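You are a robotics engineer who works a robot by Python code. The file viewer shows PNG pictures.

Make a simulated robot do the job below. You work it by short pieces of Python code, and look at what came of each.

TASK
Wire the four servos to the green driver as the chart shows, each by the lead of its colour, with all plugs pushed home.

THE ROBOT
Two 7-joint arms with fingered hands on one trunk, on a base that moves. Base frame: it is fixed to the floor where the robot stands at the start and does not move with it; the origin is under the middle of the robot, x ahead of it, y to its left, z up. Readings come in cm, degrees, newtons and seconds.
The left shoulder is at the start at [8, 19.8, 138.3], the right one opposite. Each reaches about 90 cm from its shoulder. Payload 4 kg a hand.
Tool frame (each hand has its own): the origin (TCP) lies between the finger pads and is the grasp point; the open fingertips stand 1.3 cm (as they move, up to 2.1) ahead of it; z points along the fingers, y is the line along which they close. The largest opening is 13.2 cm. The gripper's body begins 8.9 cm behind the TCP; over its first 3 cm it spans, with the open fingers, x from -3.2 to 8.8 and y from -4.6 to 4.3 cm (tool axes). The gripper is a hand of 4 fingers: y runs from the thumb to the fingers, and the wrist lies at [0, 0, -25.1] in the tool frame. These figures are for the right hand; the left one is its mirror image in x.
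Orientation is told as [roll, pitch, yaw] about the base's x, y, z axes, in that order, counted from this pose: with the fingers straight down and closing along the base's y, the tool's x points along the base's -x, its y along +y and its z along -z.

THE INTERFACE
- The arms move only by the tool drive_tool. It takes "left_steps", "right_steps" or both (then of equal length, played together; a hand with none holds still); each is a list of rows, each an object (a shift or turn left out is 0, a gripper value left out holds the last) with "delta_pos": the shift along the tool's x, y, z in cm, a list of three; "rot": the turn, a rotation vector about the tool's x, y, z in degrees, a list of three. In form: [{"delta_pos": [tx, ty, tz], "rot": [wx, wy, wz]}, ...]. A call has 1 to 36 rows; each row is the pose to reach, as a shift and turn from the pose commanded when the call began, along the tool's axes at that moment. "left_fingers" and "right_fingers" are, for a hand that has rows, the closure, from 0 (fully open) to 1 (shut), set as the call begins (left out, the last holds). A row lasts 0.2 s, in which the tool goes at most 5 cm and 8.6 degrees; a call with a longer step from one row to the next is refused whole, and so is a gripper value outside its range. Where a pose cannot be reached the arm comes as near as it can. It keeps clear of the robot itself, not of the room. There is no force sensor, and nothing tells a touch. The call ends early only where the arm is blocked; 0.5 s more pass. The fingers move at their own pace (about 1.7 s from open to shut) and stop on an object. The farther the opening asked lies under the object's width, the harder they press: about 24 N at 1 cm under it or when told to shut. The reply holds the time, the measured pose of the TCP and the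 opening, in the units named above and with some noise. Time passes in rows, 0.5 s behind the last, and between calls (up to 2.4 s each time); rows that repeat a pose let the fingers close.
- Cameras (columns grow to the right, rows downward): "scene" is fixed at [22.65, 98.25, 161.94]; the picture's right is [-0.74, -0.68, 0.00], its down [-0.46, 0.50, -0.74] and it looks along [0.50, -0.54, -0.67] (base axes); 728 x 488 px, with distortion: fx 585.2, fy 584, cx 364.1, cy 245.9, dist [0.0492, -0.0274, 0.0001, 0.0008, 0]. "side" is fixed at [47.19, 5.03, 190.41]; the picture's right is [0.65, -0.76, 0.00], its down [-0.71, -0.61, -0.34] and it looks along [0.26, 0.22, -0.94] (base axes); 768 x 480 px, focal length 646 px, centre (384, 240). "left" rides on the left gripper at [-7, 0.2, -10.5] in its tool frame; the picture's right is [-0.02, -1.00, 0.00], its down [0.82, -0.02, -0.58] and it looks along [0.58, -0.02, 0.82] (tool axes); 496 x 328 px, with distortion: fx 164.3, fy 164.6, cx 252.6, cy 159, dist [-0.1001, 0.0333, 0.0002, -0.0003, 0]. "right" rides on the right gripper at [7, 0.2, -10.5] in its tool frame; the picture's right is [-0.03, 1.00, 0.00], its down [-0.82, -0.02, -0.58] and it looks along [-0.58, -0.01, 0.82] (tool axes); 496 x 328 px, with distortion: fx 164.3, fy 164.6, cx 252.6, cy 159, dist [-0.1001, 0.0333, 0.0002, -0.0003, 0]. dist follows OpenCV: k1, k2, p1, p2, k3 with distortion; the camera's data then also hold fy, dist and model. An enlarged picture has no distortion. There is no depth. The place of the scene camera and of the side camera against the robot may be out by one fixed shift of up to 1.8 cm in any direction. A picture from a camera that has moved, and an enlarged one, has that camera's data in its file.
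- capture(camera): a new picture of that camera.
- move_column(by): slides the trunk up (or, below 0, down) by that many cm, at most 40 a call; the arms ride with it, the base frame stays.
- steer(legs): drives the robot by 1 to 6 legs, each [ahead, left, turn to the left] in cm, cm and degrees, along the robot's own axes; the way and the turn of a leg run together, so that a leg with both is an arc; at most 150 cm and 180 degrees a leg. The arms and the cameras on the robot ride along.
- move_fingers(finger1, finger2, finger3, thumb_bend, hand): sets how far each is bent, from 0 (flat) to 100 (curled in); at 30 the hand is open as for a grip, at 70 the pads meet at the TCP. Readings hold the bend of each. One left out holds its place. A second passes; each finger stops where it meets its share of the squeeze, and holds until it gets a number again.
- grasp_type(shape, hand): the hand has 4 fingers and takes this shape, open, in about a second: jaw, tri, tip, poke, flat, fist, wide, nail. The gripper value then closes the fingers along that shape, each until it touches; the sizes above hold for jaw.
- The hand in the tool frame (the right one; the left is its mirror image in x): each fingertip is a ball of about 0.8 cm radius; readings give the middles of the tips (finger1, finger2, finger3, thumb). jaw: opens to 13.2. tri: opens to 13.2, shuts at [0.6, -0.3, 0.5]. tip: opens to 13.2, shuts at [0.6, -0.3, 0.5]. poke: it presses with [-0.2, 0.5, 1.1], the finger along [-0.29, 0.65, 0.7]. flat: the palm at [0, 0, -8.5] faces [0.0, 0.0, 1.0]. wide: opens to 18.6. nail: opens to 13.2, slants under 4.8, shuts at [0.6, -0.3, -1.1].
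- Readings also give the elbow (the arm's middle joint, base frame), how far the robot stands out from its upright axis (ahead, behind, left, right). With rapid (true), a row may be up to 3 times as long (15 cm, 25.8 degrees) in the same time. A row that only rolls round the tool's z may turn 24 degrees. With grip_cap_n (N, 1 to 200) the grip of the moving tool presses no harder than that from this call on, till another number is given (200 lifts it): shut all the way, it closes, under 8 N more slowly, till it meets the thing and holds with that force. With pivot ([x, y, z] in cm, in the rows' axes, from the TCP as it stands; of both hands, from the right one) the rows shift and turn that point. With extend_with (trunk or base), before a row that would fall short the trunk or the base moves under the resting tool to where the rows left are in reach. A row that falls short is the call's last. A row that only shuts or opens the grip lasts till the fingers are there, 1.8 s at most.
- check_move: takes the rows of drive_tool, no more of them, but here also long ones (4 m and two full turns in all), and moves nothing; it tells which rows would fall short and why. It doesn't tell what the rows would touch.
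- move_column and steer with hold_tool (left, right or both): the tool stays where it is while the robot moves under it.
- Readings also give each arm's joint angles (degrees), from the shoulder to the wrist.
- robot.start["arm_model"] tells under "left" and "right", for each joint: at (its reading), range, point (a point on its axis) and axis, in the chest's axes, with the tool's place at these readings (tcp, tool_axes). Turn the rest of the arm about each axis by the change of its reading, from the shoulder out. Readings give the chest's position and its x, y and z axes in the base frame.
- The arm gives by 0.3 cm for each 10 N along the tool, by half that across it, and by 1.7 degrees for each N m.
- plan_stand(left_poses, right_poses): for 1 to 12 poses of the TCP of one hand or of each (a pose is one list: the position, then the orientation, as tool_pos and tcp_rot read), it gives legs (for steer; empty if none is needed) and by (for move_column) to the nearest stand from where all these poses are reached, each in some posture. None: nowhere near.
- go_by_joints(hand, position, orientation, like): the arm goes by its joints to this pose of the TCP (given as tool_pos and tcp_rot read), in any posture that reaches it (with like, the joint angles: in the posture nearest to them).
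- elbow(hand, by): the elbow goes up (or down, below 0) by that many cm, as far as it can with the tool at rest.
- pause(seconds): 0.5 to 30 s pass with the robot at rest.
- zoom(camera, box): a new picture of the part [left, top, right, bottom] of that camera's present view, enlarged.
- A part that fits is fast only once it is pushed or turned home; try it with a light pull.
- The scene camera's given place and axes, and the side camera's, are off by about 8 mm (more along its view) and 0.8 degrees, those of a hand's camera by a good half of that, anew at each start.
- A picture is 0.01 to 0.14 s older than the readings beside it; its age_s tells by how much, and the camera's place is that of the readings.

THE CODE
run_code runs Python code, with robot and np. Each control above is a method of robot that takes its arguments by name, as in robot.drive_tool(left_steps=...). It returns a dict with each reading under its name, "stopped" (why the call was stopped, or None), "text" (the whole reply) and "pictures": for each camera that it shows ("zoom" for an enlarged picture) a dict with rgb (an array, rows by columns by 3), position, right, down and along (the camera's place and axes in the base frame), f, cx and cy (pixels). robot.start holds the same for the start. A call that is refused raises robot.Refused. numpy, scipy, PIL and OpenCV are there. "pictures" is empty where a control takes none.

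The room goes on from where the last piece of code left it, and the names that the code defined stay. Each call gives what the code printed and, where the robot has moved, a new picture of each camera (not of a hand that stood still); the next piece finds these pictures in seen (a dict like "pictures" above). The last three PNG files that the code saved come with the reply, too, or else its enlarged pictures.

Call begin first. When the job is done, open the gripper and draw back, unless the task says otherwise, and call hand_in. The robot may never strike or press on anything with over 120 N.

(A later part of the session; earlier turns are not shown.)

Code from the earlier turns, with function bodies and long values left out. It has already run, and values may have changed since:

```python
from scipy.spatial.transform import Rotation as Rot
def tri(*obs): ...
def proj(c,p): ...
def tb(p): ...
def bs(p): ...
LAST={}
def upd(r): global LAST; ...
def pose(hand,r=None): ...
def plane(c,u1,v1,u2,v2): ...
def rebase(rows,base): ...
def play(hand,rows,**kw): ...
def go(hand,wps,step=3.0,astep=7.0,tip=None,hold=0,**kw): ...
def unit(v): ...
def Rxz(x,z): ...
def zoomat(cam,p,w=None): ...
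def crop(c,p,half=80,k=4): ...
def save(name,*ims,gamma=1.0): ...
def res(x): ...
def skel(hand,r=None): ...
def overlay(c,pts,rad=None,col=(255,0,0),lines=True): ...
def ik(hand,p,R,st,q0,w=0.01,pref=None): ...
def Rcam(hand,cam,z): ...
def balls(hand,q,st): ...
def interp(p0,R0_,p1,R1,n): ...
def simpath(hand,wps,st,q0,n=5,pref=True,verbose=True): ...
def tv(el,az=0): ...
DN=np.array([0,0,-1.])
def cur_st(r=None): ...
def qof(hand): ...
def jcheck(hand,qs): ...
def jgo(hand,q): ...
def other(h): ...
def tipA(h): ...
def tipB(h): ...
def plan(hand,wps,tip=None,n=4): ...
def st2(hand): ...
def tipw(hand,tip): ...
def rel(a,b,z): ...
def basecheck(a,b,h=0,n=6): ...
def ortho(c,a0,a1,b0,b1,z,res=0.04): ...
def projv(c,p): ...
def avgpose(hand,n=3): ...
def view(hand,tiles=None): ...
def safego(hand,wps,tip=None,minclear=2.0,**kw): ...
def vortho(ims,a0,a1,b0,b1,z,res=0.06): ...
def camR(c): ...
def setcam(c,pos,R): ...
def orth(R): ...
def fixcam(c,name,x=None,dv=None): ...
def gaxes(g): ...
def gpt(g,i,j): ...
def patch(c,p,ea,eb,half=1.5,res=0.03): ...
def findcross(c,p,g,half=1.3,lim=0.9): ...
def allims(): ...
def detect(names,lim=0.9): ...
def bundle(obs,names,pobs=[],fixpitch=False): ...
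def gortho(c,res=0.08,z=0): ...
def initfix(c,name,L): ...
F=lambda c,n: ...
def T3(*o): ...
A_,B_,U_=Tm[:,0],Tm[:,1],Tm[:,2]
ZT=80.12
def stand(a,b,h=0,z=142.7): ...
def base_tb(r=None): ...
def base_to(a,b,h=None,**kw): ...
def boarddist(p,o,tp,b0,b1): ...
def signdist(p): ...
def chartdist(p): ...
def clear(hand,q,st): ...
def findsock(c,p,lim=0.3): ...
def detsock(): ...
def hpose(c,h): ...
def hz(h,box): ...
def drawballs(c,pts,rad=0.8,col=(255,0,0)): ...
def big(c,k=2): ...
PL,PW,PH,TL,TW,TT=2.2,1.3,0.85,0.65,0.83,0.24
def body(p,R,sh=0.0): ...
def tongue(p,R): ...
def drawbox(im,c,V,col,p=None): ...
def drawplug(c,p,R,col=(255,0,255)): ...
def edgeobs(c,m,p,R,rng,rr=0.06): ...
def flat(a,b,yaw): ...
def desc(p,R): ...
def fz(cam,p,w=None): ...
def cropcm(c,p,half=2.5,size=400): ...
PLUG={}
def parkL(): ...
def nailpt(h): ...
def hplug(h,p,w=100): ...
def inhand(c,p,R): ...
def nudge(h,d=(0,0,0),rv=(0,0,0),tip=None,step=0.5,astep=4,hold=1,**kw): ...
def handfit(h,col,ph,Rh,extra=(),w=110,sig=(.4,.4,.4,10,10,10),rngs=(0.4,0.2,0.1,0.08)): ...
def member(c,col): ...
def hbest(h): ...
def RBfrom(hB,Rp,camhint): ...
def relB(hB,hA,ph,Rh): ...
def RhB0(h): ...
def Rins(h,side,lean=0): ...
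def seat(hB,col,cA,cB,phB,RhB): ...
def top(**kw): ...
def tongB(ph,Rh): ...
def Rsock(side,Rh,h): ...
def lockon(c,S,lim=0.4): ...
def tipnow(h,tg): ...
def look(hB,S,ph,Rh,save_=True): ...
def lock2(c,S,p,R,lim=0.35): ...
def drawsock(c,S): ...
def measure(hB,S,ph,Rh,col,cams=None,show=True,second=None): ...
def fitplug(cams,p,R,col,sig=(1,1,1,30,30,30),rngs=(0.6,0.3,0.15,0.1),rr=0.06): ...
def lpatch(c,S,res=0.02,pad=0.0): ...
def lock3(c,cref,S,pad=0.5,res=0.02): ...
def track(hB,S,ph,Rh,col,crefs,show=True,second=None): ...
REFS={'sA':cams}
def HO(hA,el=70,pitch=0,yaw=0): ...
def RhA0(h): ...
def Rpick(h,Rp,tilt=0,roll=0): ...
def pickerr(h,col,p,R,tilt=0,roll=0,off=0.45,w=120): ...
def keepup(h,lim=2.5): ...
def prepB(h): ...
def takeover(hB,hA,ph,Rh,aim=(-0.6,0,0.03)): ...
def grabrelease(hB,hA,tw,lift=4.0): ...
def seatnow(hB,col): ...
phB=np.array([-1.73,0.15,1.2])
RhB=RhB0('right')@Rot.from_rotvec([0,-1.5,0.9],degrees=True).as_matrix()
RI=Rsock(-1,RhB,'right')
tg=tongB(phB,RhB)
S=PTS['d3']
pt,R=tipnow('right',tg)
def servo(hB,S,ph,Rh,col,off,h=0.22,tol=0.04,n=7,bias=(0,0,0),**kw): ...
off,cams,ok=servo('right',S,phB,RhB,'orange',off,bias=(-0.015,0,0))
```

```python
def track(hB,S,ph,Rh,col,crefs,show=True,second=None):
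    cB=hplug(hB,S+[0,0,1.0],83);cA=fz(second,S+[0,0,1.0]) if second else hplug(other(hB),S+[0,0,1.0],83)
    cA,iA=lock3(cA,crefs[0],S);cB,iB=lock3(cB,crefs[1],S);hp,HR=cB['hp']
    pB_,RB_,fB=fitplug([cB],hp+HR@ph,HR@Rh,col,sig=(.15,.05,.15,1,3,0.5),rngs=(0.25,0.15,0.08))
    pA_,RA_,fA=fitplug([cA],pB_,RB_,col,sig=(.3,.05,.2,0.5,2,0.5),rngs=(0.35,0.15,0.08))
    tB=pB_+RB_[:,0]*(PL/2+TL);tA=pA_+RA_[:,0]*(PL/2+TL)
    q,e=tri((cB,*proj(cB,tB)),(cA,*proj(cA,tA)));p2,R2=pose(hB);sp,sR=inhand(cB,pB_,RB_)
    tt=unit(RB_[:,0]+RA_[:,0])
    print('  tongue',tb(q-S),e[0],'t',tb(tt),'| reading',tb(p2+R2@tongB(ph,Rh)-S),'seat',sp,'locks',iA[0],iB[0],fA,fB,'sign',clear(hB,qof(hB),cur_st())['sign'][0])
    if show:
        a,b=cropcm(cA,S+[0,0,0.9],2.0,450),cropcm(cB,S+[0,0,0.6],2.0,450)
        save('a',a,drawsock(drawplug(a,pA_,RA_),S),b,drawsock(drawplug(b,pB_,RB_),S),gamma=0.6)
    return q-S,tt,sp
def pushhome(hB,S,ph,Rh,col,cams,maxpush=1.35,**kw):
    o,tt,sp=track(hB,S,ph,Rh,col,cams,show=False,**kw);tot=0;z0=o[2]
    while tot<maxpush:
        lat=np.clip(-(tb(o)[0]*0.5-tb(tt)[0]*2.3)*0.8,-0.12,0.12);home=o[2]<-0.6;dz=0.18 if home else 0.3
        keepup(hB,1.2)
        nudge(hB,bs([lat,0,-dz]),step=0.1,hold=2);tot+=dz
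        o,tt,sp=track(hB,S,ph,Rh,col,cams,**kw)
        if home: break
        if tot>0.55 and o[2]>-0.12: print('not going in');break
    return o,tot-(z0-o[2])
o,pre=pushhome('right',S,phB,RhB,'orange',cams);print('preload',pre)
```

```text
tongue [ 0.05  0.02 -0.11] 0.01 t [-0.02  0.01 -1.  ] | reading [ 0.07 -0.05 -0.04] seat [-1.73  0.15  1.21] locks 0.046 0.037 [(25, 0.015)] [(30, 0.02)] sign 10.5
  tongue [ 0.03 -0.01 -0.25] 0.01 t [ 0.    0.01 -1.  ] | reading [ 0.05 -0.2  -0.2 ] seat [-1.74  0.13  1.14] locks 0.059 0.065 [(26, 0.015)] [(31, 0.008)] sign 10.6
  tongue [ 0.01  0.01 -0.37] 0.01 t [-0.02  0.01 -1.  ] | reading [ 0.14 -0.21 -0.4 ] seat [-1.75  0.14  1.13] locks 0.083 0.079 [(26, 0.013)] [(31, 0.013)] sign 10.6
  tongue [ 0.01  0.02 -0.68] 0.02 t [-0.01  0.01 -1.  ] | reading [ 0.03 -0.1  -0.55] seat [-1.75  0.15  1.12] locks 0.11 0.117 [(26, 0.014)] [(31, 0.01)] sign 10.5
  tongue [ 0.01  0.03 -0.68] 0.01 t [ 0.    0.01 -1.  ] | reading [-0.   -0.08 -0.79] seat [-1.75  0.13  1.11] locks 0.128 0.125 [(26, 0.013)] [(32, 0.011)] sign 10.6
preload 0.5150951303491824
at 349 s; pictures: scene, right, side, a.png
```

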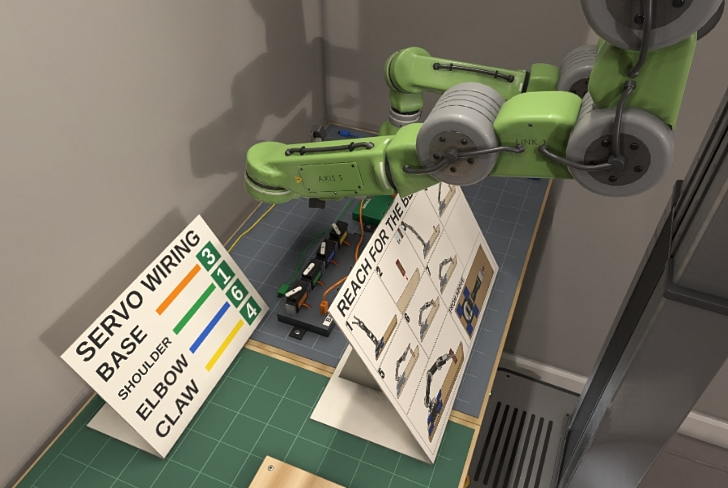

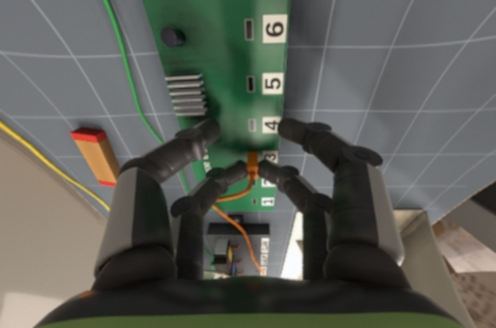

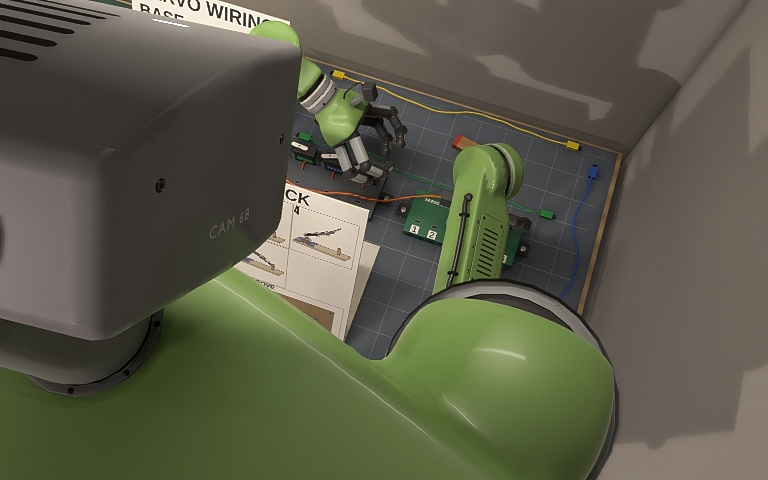

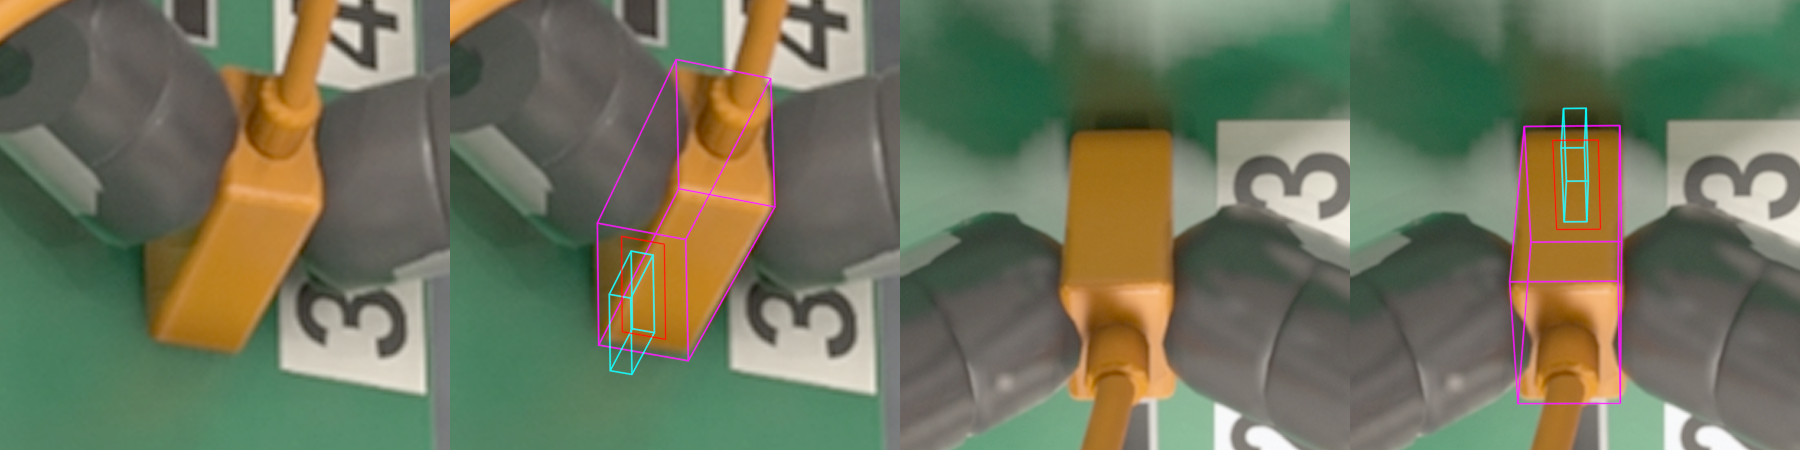

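```python
def pulltest(hB,S,ph,Rh,col,cams,pre,**kw):
    nudge(hB,[0,0,pre+0.3],step=0.15,hold=2)
    o,tt,sp=track(hB,S,ph,Rh,col,cams,show=False,**kw)
    nudge(hB,[0,0,-0.2],step=0.1,hold=1)
    return o
def letgo(hB,side,front=0.0):
    f=dict(finger2=63,finger3=66) if front else dict(finger2=63,finger3=63)
    upd(robot.move_fingers(hand=hB,**f));print(LAST[hB+'_fingertips'])
    nudge(hB,bs([-front,0.3*side,3.0]),step=0.6)
    upd(robot.move_fingers(finger2=58,finger3=59,hand=hB))
    nudge(hB,bs([0,2.5*side,6.0]),step=1);st2(hB)
o=pulltest('right',S,phB,RhB,'orange',cams,pre);REFS['d3']=cams
if o[2]<-0.6:
    letgo('right',-1)
    save('a',big(hplug('left',S+[0,0,3],130),1.5),big(hplug('right',S+[0,0,1],130),1.5),gamma=0.7)
```

```text
tongue [ 0.01  0.01 -0.66] 0.0 t [ 0.05  0.01 -1.  ] | reading [-0.08 -0.17 -0.5 ] seat [-1.73  0.07  1.17] locks 0.116 0.113 [(26, 0.012)] [(30, 0.012)] sign 10.5
[[1.77, 2.9, 0.48], [-1.75, 2.01, 0.51], [-1.82, -2.07, 0.5], [1.71, -2.9, 0.57]]
right tcp [ 86.75 -15.08  93.6 ] q [  -4.  -27.   57.   76.   48. -130. -130.] chest z 141.86 ('right', (12.3, 'cam'))
at 357 s; pictures: scene, right, side, a.png
```

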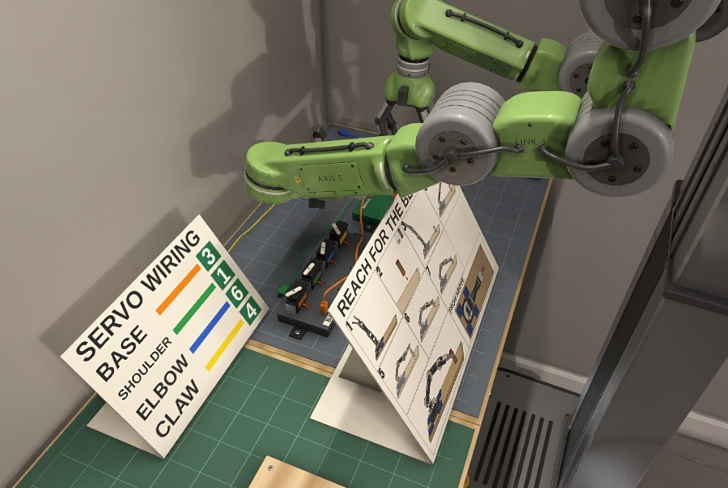

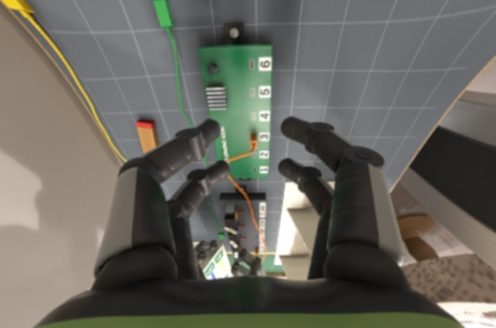

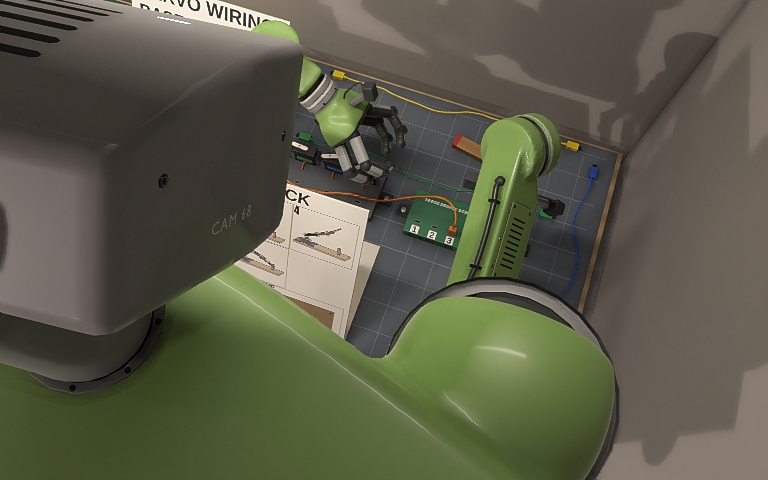

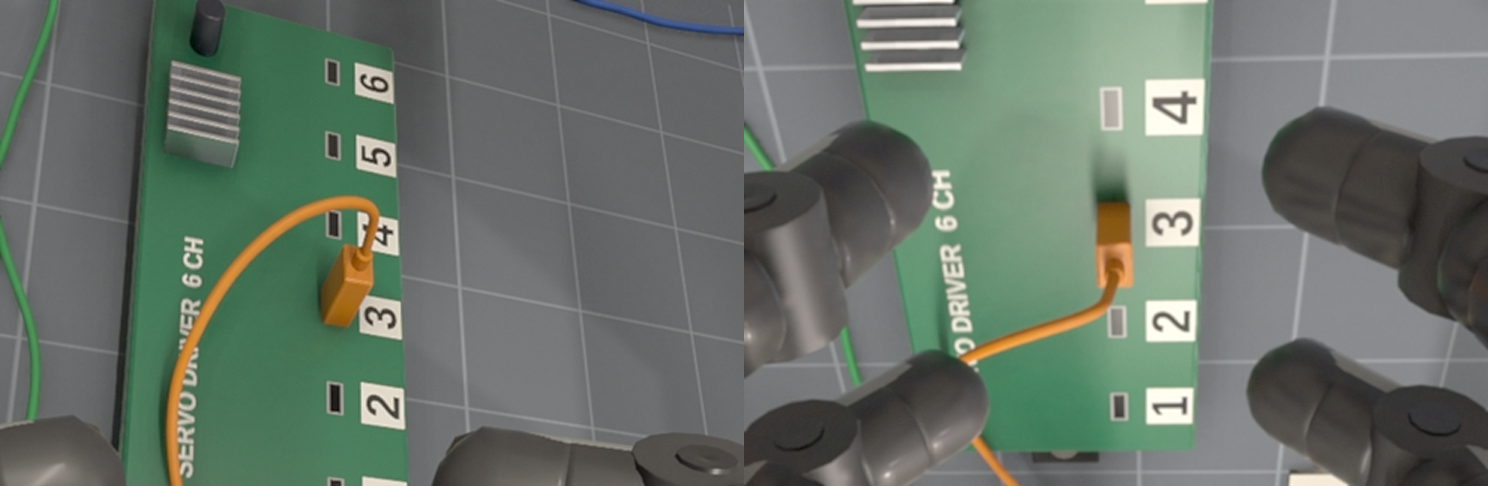

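```python
safego('right',[(bs([84,-18,100]),Rcam('right',[-1,0,0],DN))]);st2('right')
safego('left',[(bs([94,8,100]),None),(bs([95,12,100]),Rcam('left',[1,-.3,0],[0,-.2,-1])),(bs([95,14,99]),Rcam('left',[0,-1,0],DN)),(bs([95,14,99]),Rcam('left',[-1,0,0],DN))],step=2);st2('left')
r=upd(robot.grasp_type(shape='jaw',hand='left'))
def topview(h,z=82.35,box=None,a0=76,a1=114,b0=-36,b1=30,res=0.06):
    ims=[hz(h,b) for b in (box or [[0,0,248,164],[248,0,496,164],[124,100,372,264]])]
    return vortho(ims,a0,a1,b0,b1,z,res)
save('a',topview('left'),gamma=0.7)
```

```text
right tcp [ 84.   -18.02 100.03] q [   0.  -45.   86.   66.   51. -136.  -41.] chest z 141.86 ('right', (13.1, 'knuckle'))
left tcp [94.92 13.96 98.81] q [ -10.  -14.   75.   44.   49. -132.  -30.] chest z 140.88 ('sign', (7.3, 'arm3'))
at 370 s; pictures: scene, right, left, side, a.png
```

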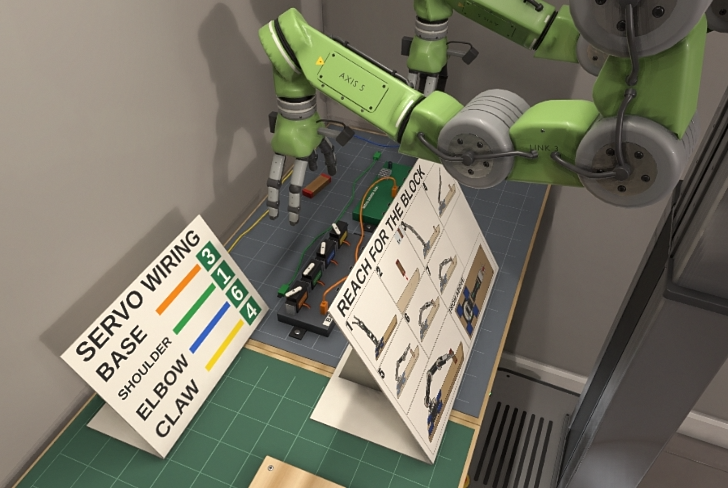

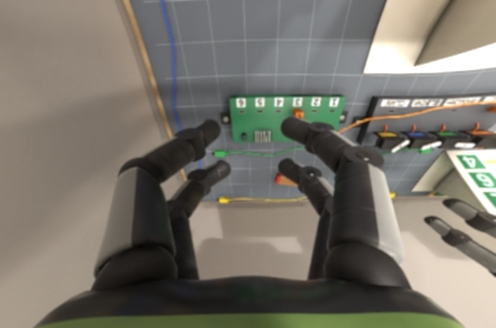

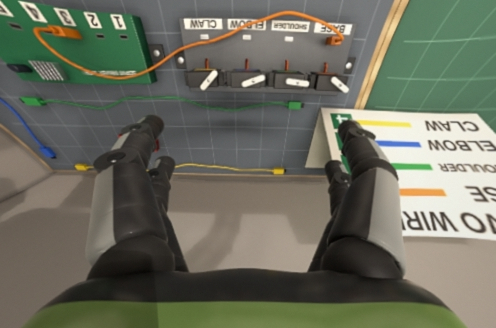

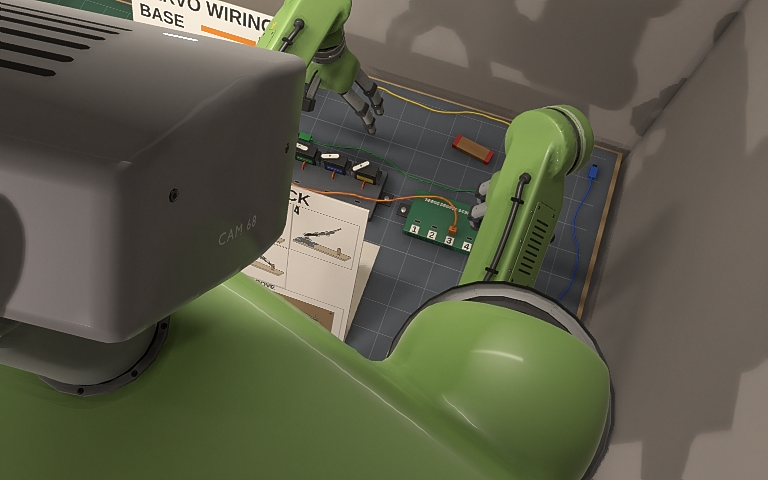

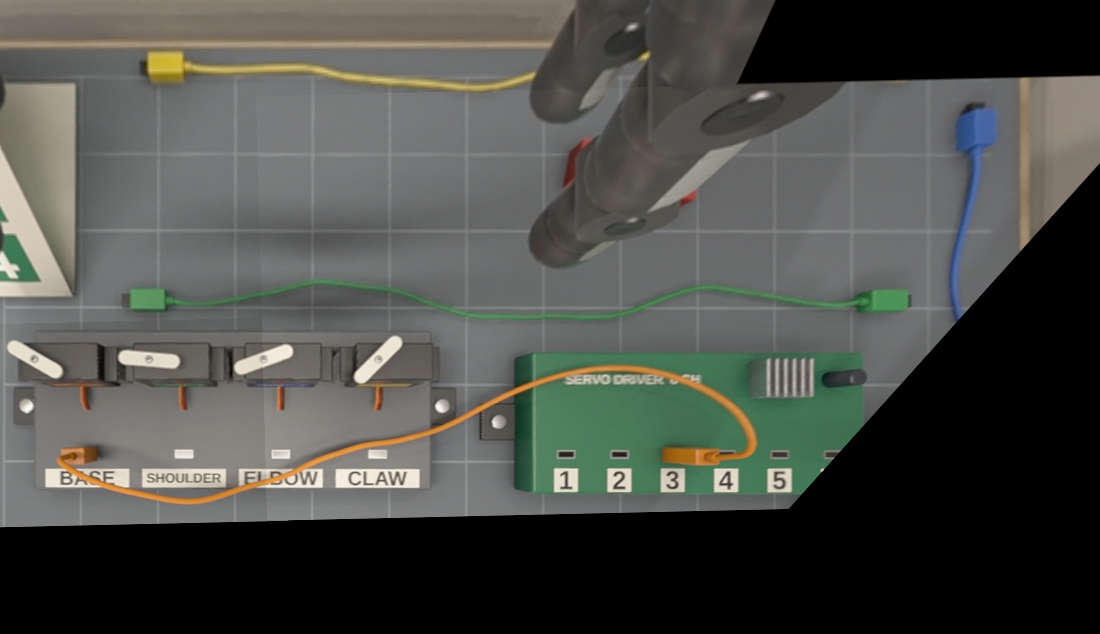

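```python
def slide(h,fi,p,dvec,R,press=0.25,high=4.0,col=None,Rp=None):
    """press fingertip fi on the top of a lying plug at p and slide it by dvec"""
    tip=np.array(LAST[h+'_fingertips'][fi],float);top_=np.array([p[0],p[1],ZT+PH+0.8])
    safego(h,[(top_+[0,0,high+5],R),(top_+[0,0,high],R)],tip=tip,step=2,minclear=1.0);keepup(h,4)
    pb,Rb=hbest(h);nudge(h,top_+[0,0,0.6]-(pb+Rb@tip),step=0.8,hold=2);keepup(h)
    pb,Rb=hbest(h);print('tip over',tb(pb+Rb@tip-top_));nudge(h,top_-[0,0,press]-(pb+Rb@tip),step=0.3,hold=2)
    pb,Rb=hbest(h);print('tip pressed',tb(pb+Rb@tip-top_),LAST[h+'_fingertips'][fi])
    return tip
r=upd(robot.drive_tool(left_steps=[{}],left_fingers=0.3,grip_cap_n=200));r=upd(robot.pause(seconds=0.6));print(r['left_fingertips'])
top()
p,R=PLUG['gL'];RS=Rcam('left',[-1,0,0],DN)
tip=slide('left',3,p-0.2*R[:,0],None,RS)
st2('left')
save('a',big(hplug('left',p,130),1.5),cropcm(fz('scene',p),p,3,490),gamma=0.7)
```

```text
[[-1.83, 5.39, 0.51], [1.79, 5.41, 0.56], [1.77, -5.39, 0.54], [-1.8, -5.39, 0.56]]
chest 142.86
elbow (6.3, 'arm3')
tip over [0.02 0.09 0.39]
tip pressed [ 0.08 -0.15  0.03] [-1.95, -5.49, 0.45]
left tcp [98.48 15.85 82.28] q [ -7.   5.  57.  11.  24. -87. -55.] chest z 141.21 ('sign', (2.2, 'arm3'))
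at 380 s; pictures: scene, right, left, side, a.png
```

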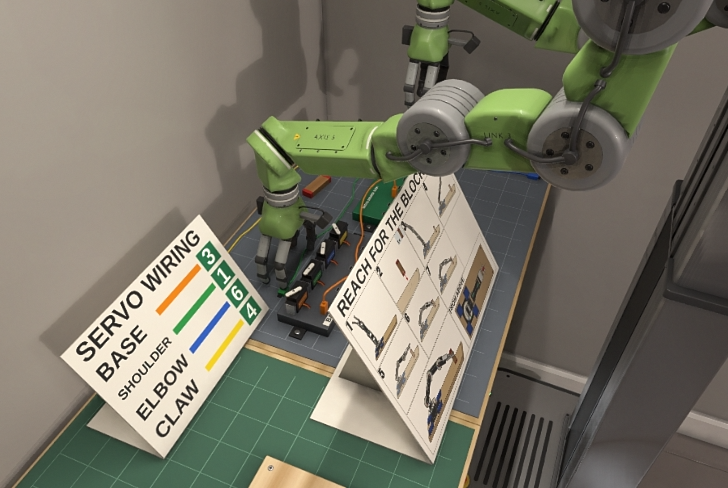

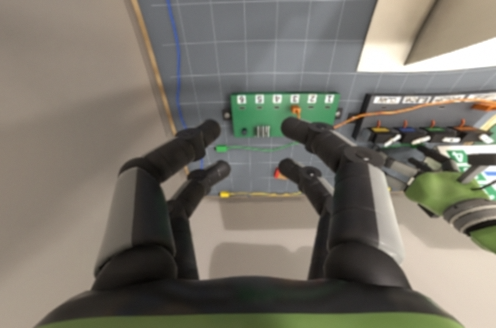

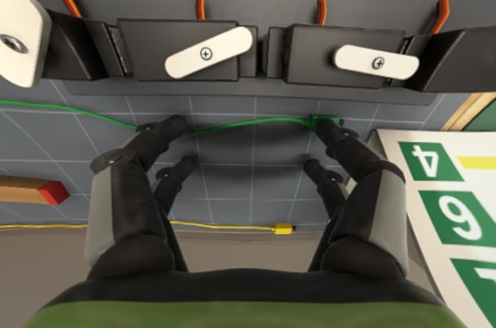

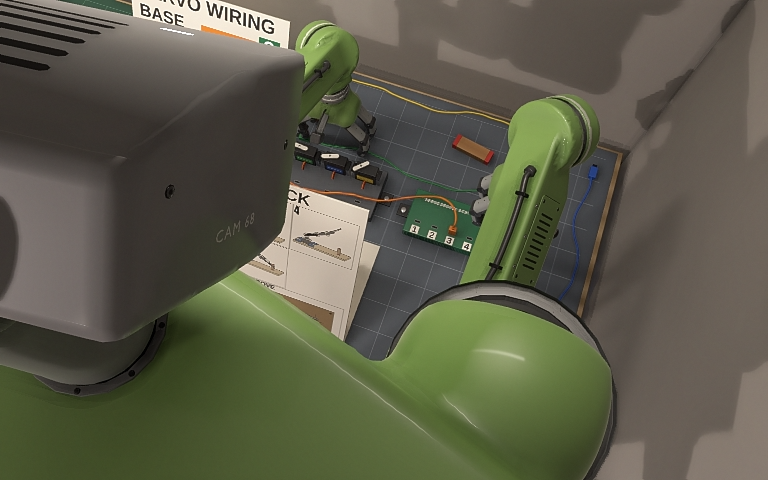

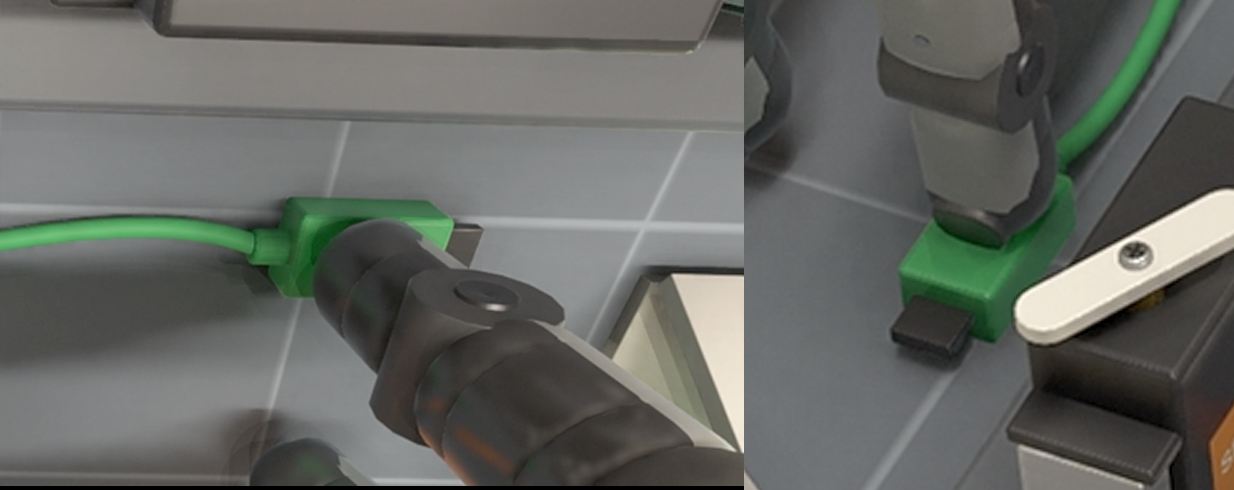

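```python
nudge('left',bs([0,0,-0.08]),step=0.3)
nudge('left',bs([1.5,-0.6,0]),step=0.4);st2('left');print(LAST['left_fingertips'][3])
q=p+bs([1.2,-0.5,0])
save('a',big(hplug('left',q,130),1.5),cropcm(fz('scene',q),q,3,490),gamma=0.7)
```

```text
left tcp [99.81 15.31 81.9 ] q [ -7.  10.  52.  11.  25. -86. -55.] chest z 140.92 ('sign', (2.4, 'arm3'))
[-1.83, -5.23, 0.47]
at 382 s; pictures: scene, left, side, a.png
```

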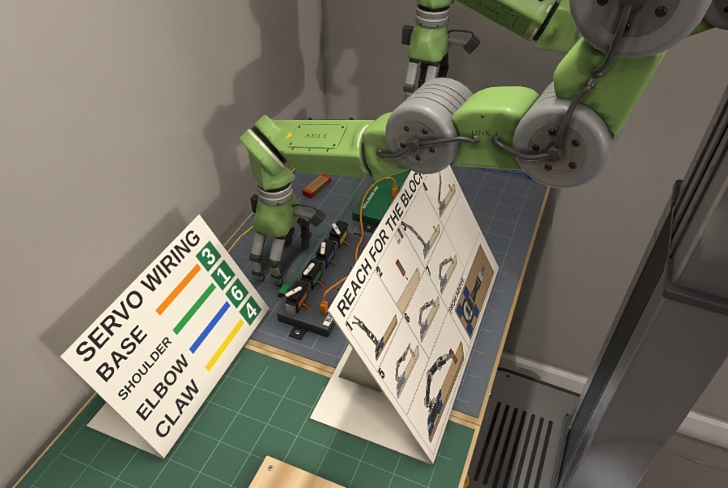

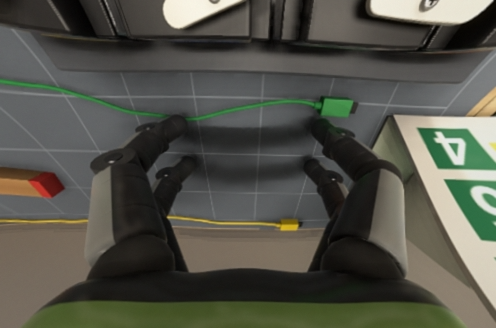

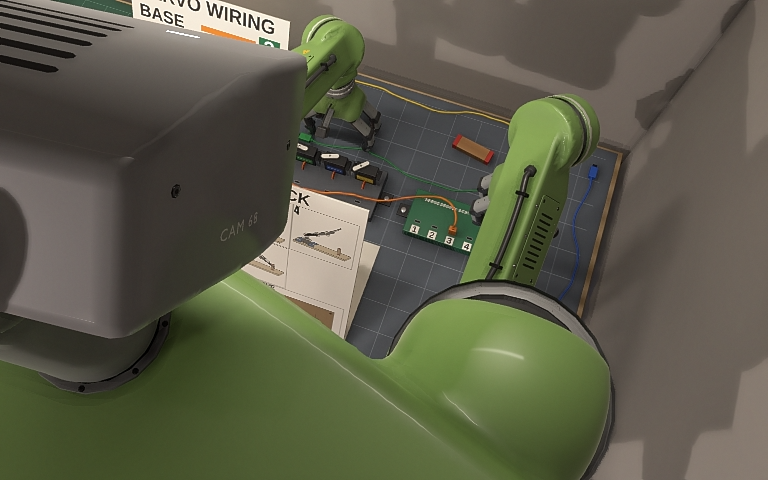

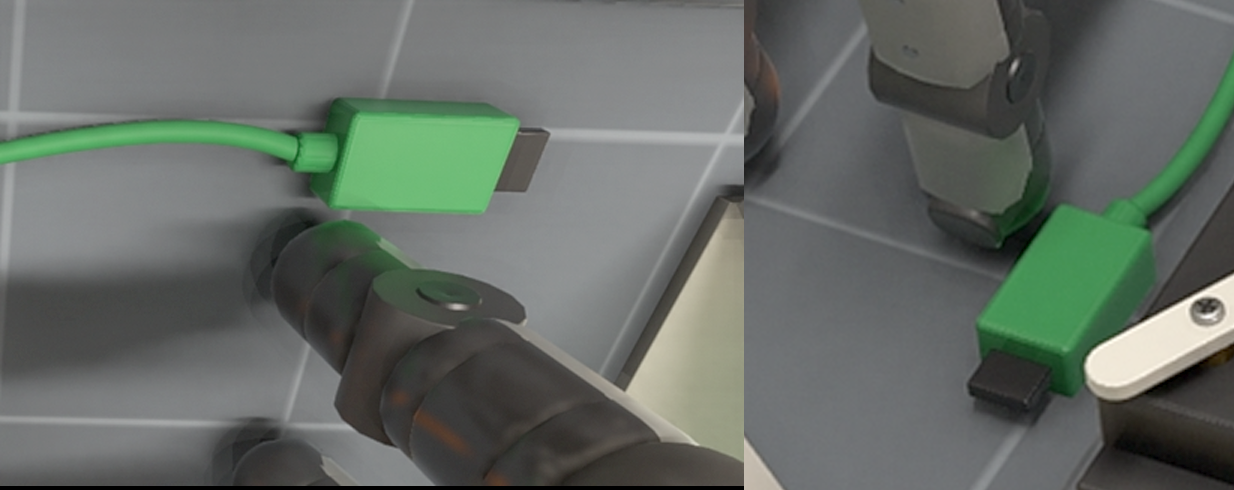

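```python
nudge('left',[0,0,2.6],step=0.8)
c=hplug('left',p,130);p,R,info=fitplug([c,fz('scene',p)],p,R,'green',sig=(1,1,.01,.1,.1,20));print(desc(p,R),info)
tip=np.array([-1.8,-5.39,0.55]);goal=bs([95.03,tb(p)[1]-0.15,ZT+1.08])
pb,Rb=hbest('left');nudge('left',goal+[0,0,2.3]-(pb+Rb@tip),step=0.8,hold=2);keepup('left',3.5)
pb,Rb=hbest('left');print(tb(pb+Rb@tip-goal));nudge('left',goal+[0,0,1.0]-(pb+Rb@tip),step=0.5,hold=2);keepup('left',2.5)
pb,Rb=hbest('left');print(tb(pb+Rb@tip-goal));nudge('left',goal-(pb+Rb@tip),step=0.3,hold=2)
pb,Rb=hbest('left');print(tb(pb+Rb@tip-goal),LAST['left_fingertips']);st2('left')
save('a',big(hplug('left',p,130),1.5),cropcm(fz('scene',p),p,3,490),gamma=0.7)
```

```text
pos [96.47 21.52 80.55] t [0.01 1.   0.  ] n [-0. -0.  1.] [(45, 0.009), (29, 0.029)]
elbow (3.8, 'arm3')
[ 0.11 -0.03  2.24]
[ 0.06 -0.05  1.07]
[0.05 0.05 0.25] [[-1.9, 5.37, 0.57], [1.79, 5.41, 0.56], [1.77, -5.39, 0.54], [-1.93, -5.42, 0.62]]
left tcp [96.9  16.03 81.98] q [ -7.  -1.  63.  12.  25. -87. -56.] chest z 140.99 ('sign', (1.5, 'arm3'))
at 388 s; pictures: scene, left, side, a.png
```

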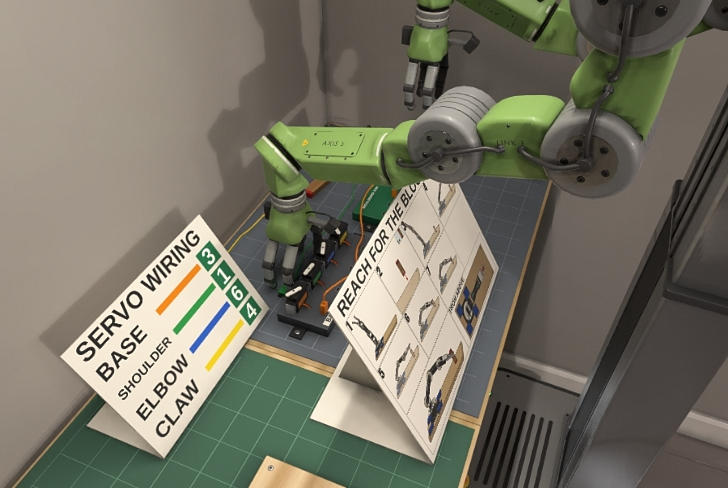

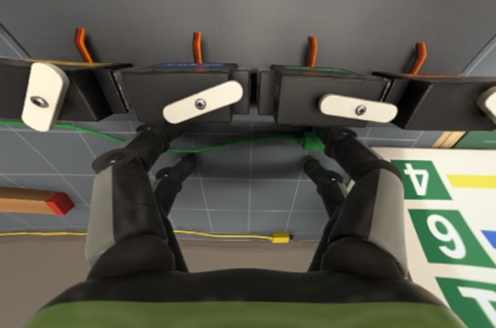

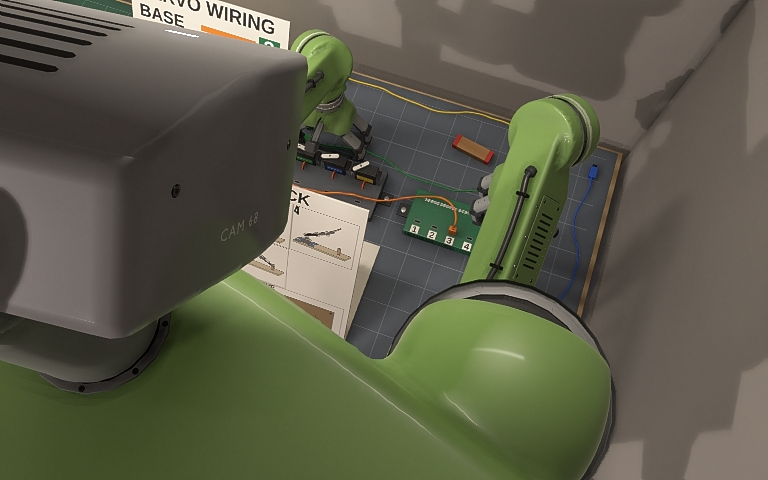

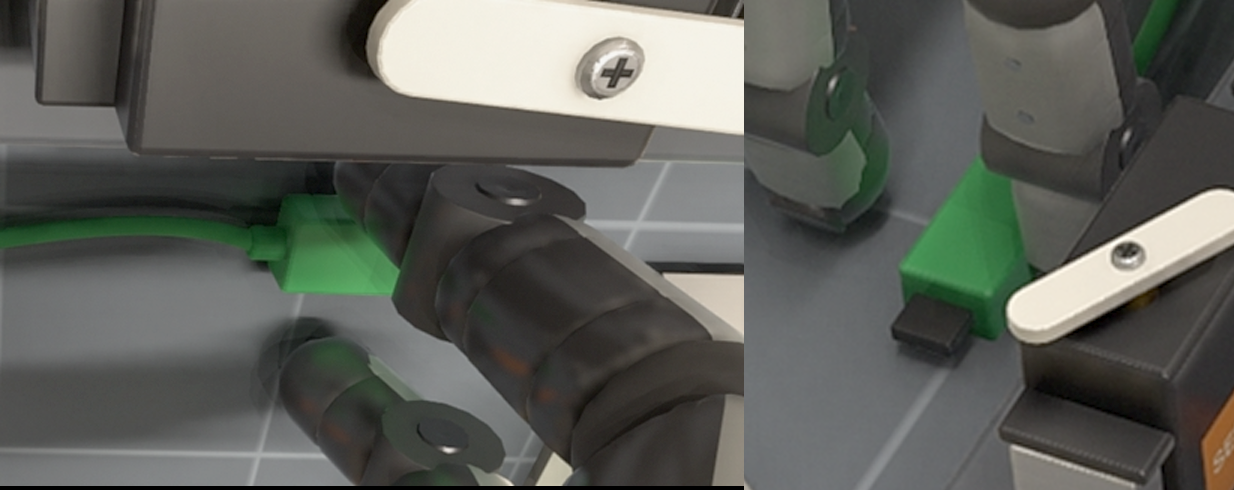

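```python
keepup('left',2.5)
nudge('left',bs([0.25,0,-0.33]),step=0.3,hold=1)
pb,Rb=hbest('left');print(tb(pb+Rb@tip)-[0,0,ZT])
nudge('left',bs([2.0,-0.3,0]),step=0.4,hold=1);st2('left');keepup('left',2.5)
q=p+bs([2.2,-0.3,0]);c1=big(hplug('left',q,130),1.5);s1=cropcm(fz('scene',q),q,3,490)
save('a',c1,s1,gamma=0.7)
```

```text
elbow (2.3, 'arm3')
[95.19 21.45  0.97]
left tcp [98.72 15.85 81.59] q [ -7.   7.  56.  10.  25. -86. -57.] chest z 140.96 ('sign', (2.1, 'arm3'))
elbow (2.5, 'arm3')
at 393 s; pictures: scene, left, side, a.png
```

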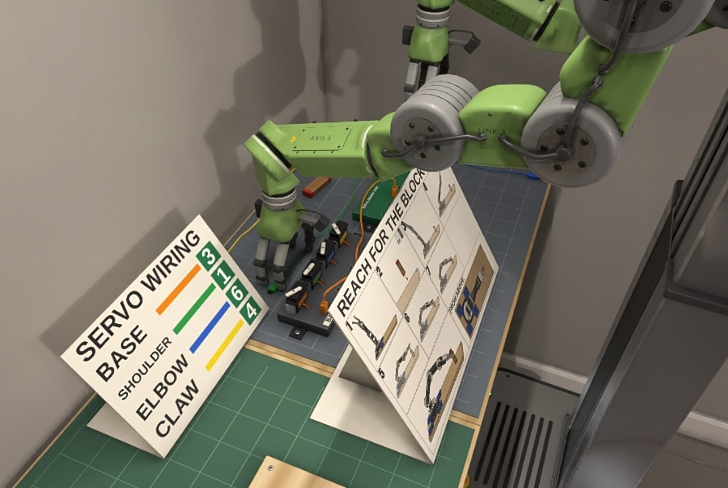

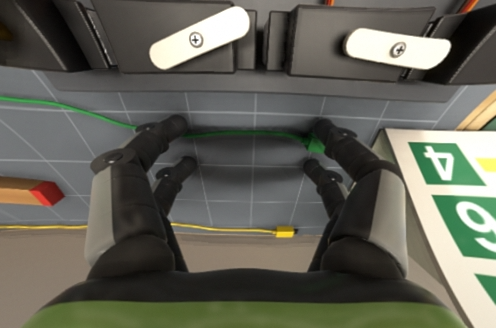

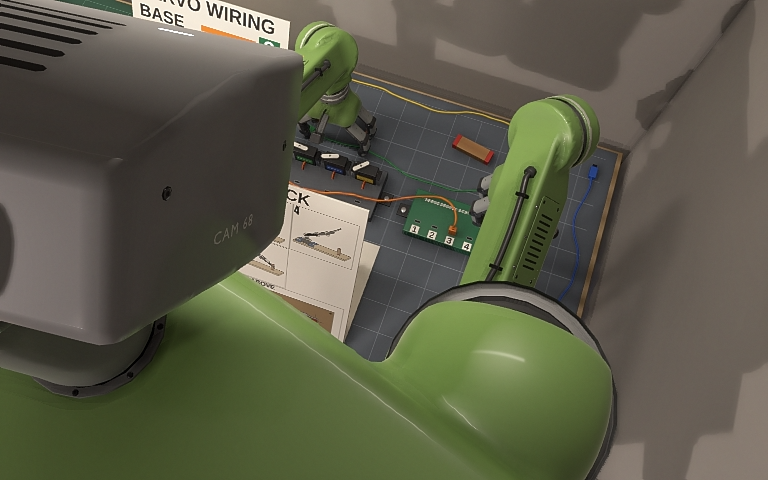

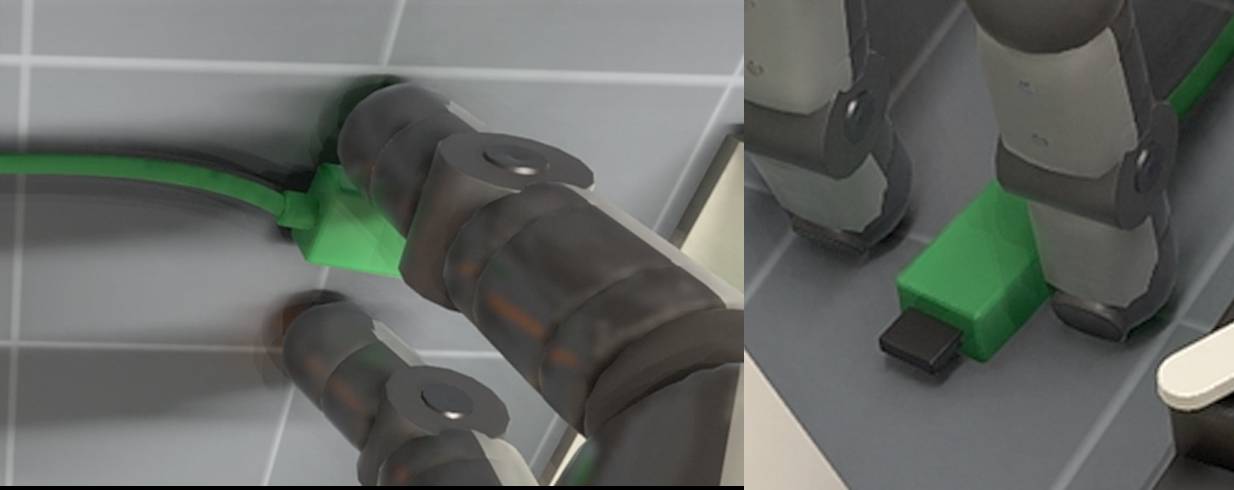

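```python
nudge('left',bs([2.7,-0.5,0]),step=0.4,hold=1);st2('left')
nudge('left',bs([-0.3,0,0]),step=0.4);nudge('left',[0,0,5],step=1)
q=p+bs([4.6,-0.3,0]);p,R,info=fitplug([hplug('left',q,130),fz('scene',q)],*flat(*tb(q)[:2],80),'green',sig=(1,1,.01,.1,.1,20));print(desc(p,R),info);PLUG['gL']=(p,R)
safego('left',[(bs([98,15,96]),None),(bs([92,19,104]),Rcam('left',[-1,0,0],tv(85)))],step=2);st2('left')
prepB('left')
def prepA(h,c=0.825):
    upd(robot.drive_tool(**{h+'_steps':[{}]},grip_cap_n=200));upd(robot.grasp_type(shape='nail',hand=h))
    upd(robot.drive_tool(**{h+'_steps':[{}],h+'_fingers':c}));upd(robot.pause(seconds=0.5));print(LAST[h+'_opening'])
prepA('right')
def approach(h,col,p,R,tilt=0,roll=0,off=0.42,via=None):
    RP=Rpick(h,R,tilt,roll);tgt=p+off*R[:,0];tgt[2]=ZT
    safego(h,(via or [])+[(tgt+[0,0,11],RP),(tgt+[0,0,3.0],RP)],tip=nailpt(h),hold=1,step=2,minclear=1.0);keepup(h,4);st2(h)
    d,rv,c,p1,R1=pickerr(h,col,p,R,tilt,roll,off);return d,rv,c,p1,R1
p,R=PLUG['gR']
d,rv,c,p1,R1=approach('right','green',p,R,3)
save('a',drawplug(big(c,1.5),p1,R1),gamma=0.8)
```

```text
left tcp [101.59  15.21  81.67] q [ -7.  18.  45.   7.  24. -83. -58.] chest z 141.07 ('sign', (4.3, 'arm3'))
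pos [101.28  21.07  80.55] t [0.14 0.99 0.  ] n [-0. -0.  1.] [(34, 0.027), (32, 0.05)]
left tcp [ 91.95  19.17 103.91] q [  -4.  -34.   96.   48.   48. -132.  -36.] chest z 140.71 ('sign', (8.1, 'cam'))
[[-1.81, -1.9, -2.61], [1.81, 2.91, 0.52], [1.83, -2.9, 0.5], [-1.81, -4.95, 0.52]]
2.23
right tcp [ 96.28 -27.82  82.93] q [ 11.   2.  52.  27.  26. -95.  17.] chest z 140.72 ('right', (4.8, 'wrist'))
plug pos [ 96.61 -25.14  80.55] t [ 0. -1. -0.] n [-0. -0.  1.] [(44, 0.006)] to go [ 0.23  0.32 -2.94] turn [-0.11 -0.09  0.23] height: cam 2.94 reading 2.95 size 2.94
at 414 s; pictures: scene, right, left, side, a.png
```

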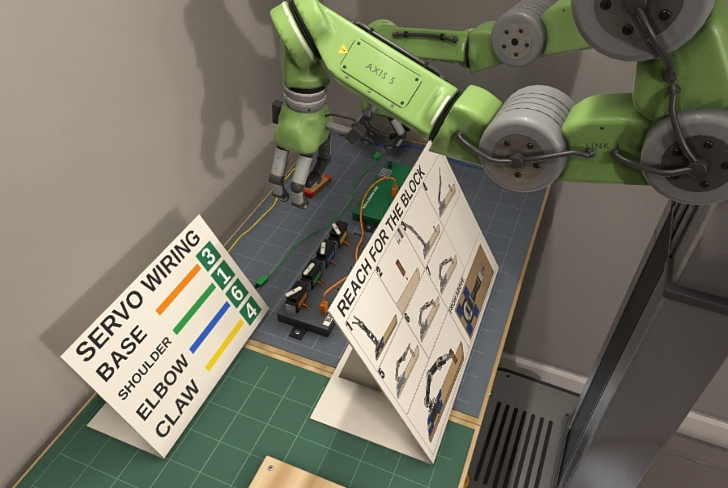

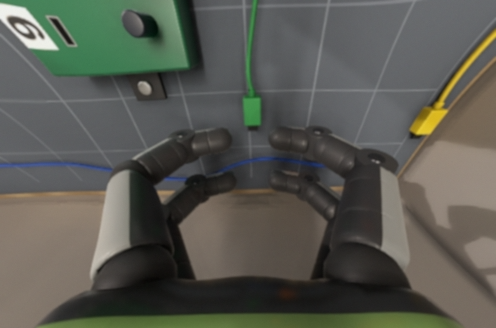

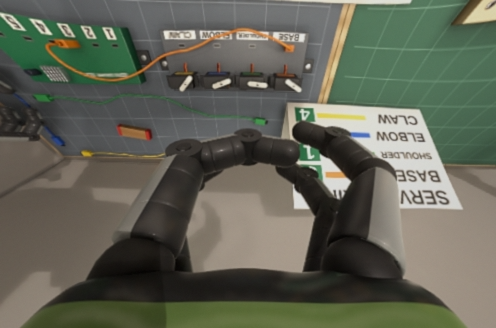

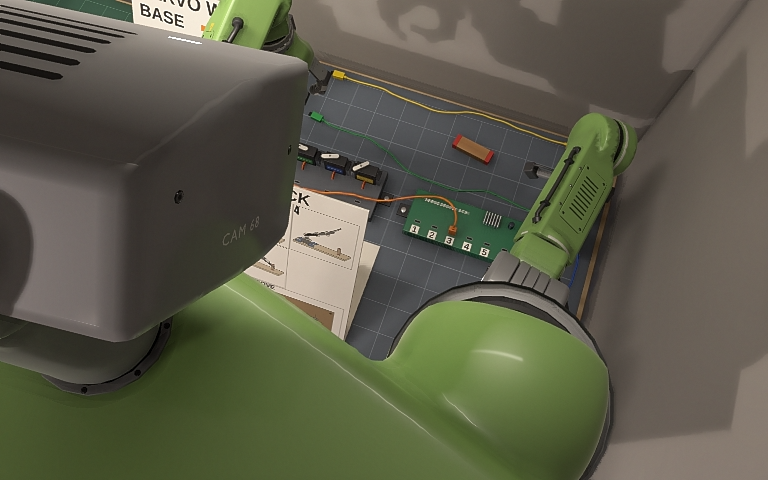

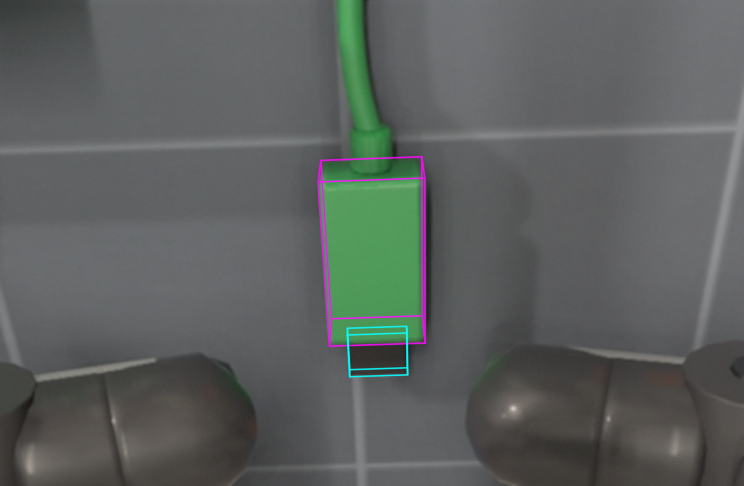

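```python
def descend(h,col,d,rv,p1,R1,tilt=0,roll=0,off=0.42):
    nudge(h,d+[0,0,0.7],rv,nailpt(h),hold=2);keepup(h)
    d,rv,c,p1,R1=pickerr(h,col,p1,R1,tilt,roll,off)
    nudge(h,d+[0,0,-0.12],rv*0.5,nailpt(h),step=0.3,hold=2)
    d,rv,c,p1,R1=pickerr(h,col,p1,R1,tilt,roll,off)
    if d[2]<-0.12 or np.abs(d[:2]).max()>0.17:
        nudge(h,d*[0.8,0.8,1]+[0,0,-0.03],step=0.3,hold=2);d,rv,c,p1,R1=pickerr(h,col,p1,R1,tilt,roll,off)
    ph,Rh=inhand(c,p1,R1);print('in hand',ph);return ph,Rh
def pinch(h,col,ph,Rh):
    upd(robot.drive_tool(**{h+'_steps':[{}],h+'_fingers':1.0},grip_cap_n=5));upd(robot.pause(seconds=1.0))
    nudge(h,[0,0,3.0],step=0.6);print(LAST[h+'_fingertips'])
    c,p1,R1,ph,Rh=handfit(h,col,ph,Rh,sig=(.3,.3,.08,6,4,4),rngs=(0.3,0.15,0.08))
    save('a',drawplug(big(c,1.5),p1,R1),gamma=0.8);return ph,Rh
ph,Rh=descend('right','green',d,rv,p1,R1,3)
phA,RhA=pinch('right','green',ph,Rh)
```

```text
plug pos [ 96.5  -25.23  80.55] t [ 0.01 -1.   -0.  ] n [-0. -0.  1.] [(42, 0.004)] to go [ 0.11 -0.14 -0.68] turn [-0.13 -0.    0.25] height: cam 0.68 reading 0.71 size 0.72
plug pos [ 96.5  -25.22  80.55] t [ 0. -1. -0.] n [-0. -0.  1.] [(41, 0.007)] to go [-0.07 -0.08  0.05] turn [-0.11  0.04 -0.34] height: cam -0.05 reading 0.01 size 0.04
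in hand [ 2.11 -0.07 -0.72]
[[1.84, 1.15, -1.09], [-1.75, 0.67, -1.22], [-1.76, -0.58, -1.19], [1.82, -1.34, -1.14]]
right in hand [ 2.08  0.04 -0.68] t [-1.    0.01  0.07] n [-0.07 -0.01 -1.  ] [(32, 0.007)] | world pos [ 96.77 -25.21  83.53] t [ 0.02 -1.   -0.01] n [-0.01 -0.01  1.  ]
at 420 s; pictures: scene, right, side, a.png
```

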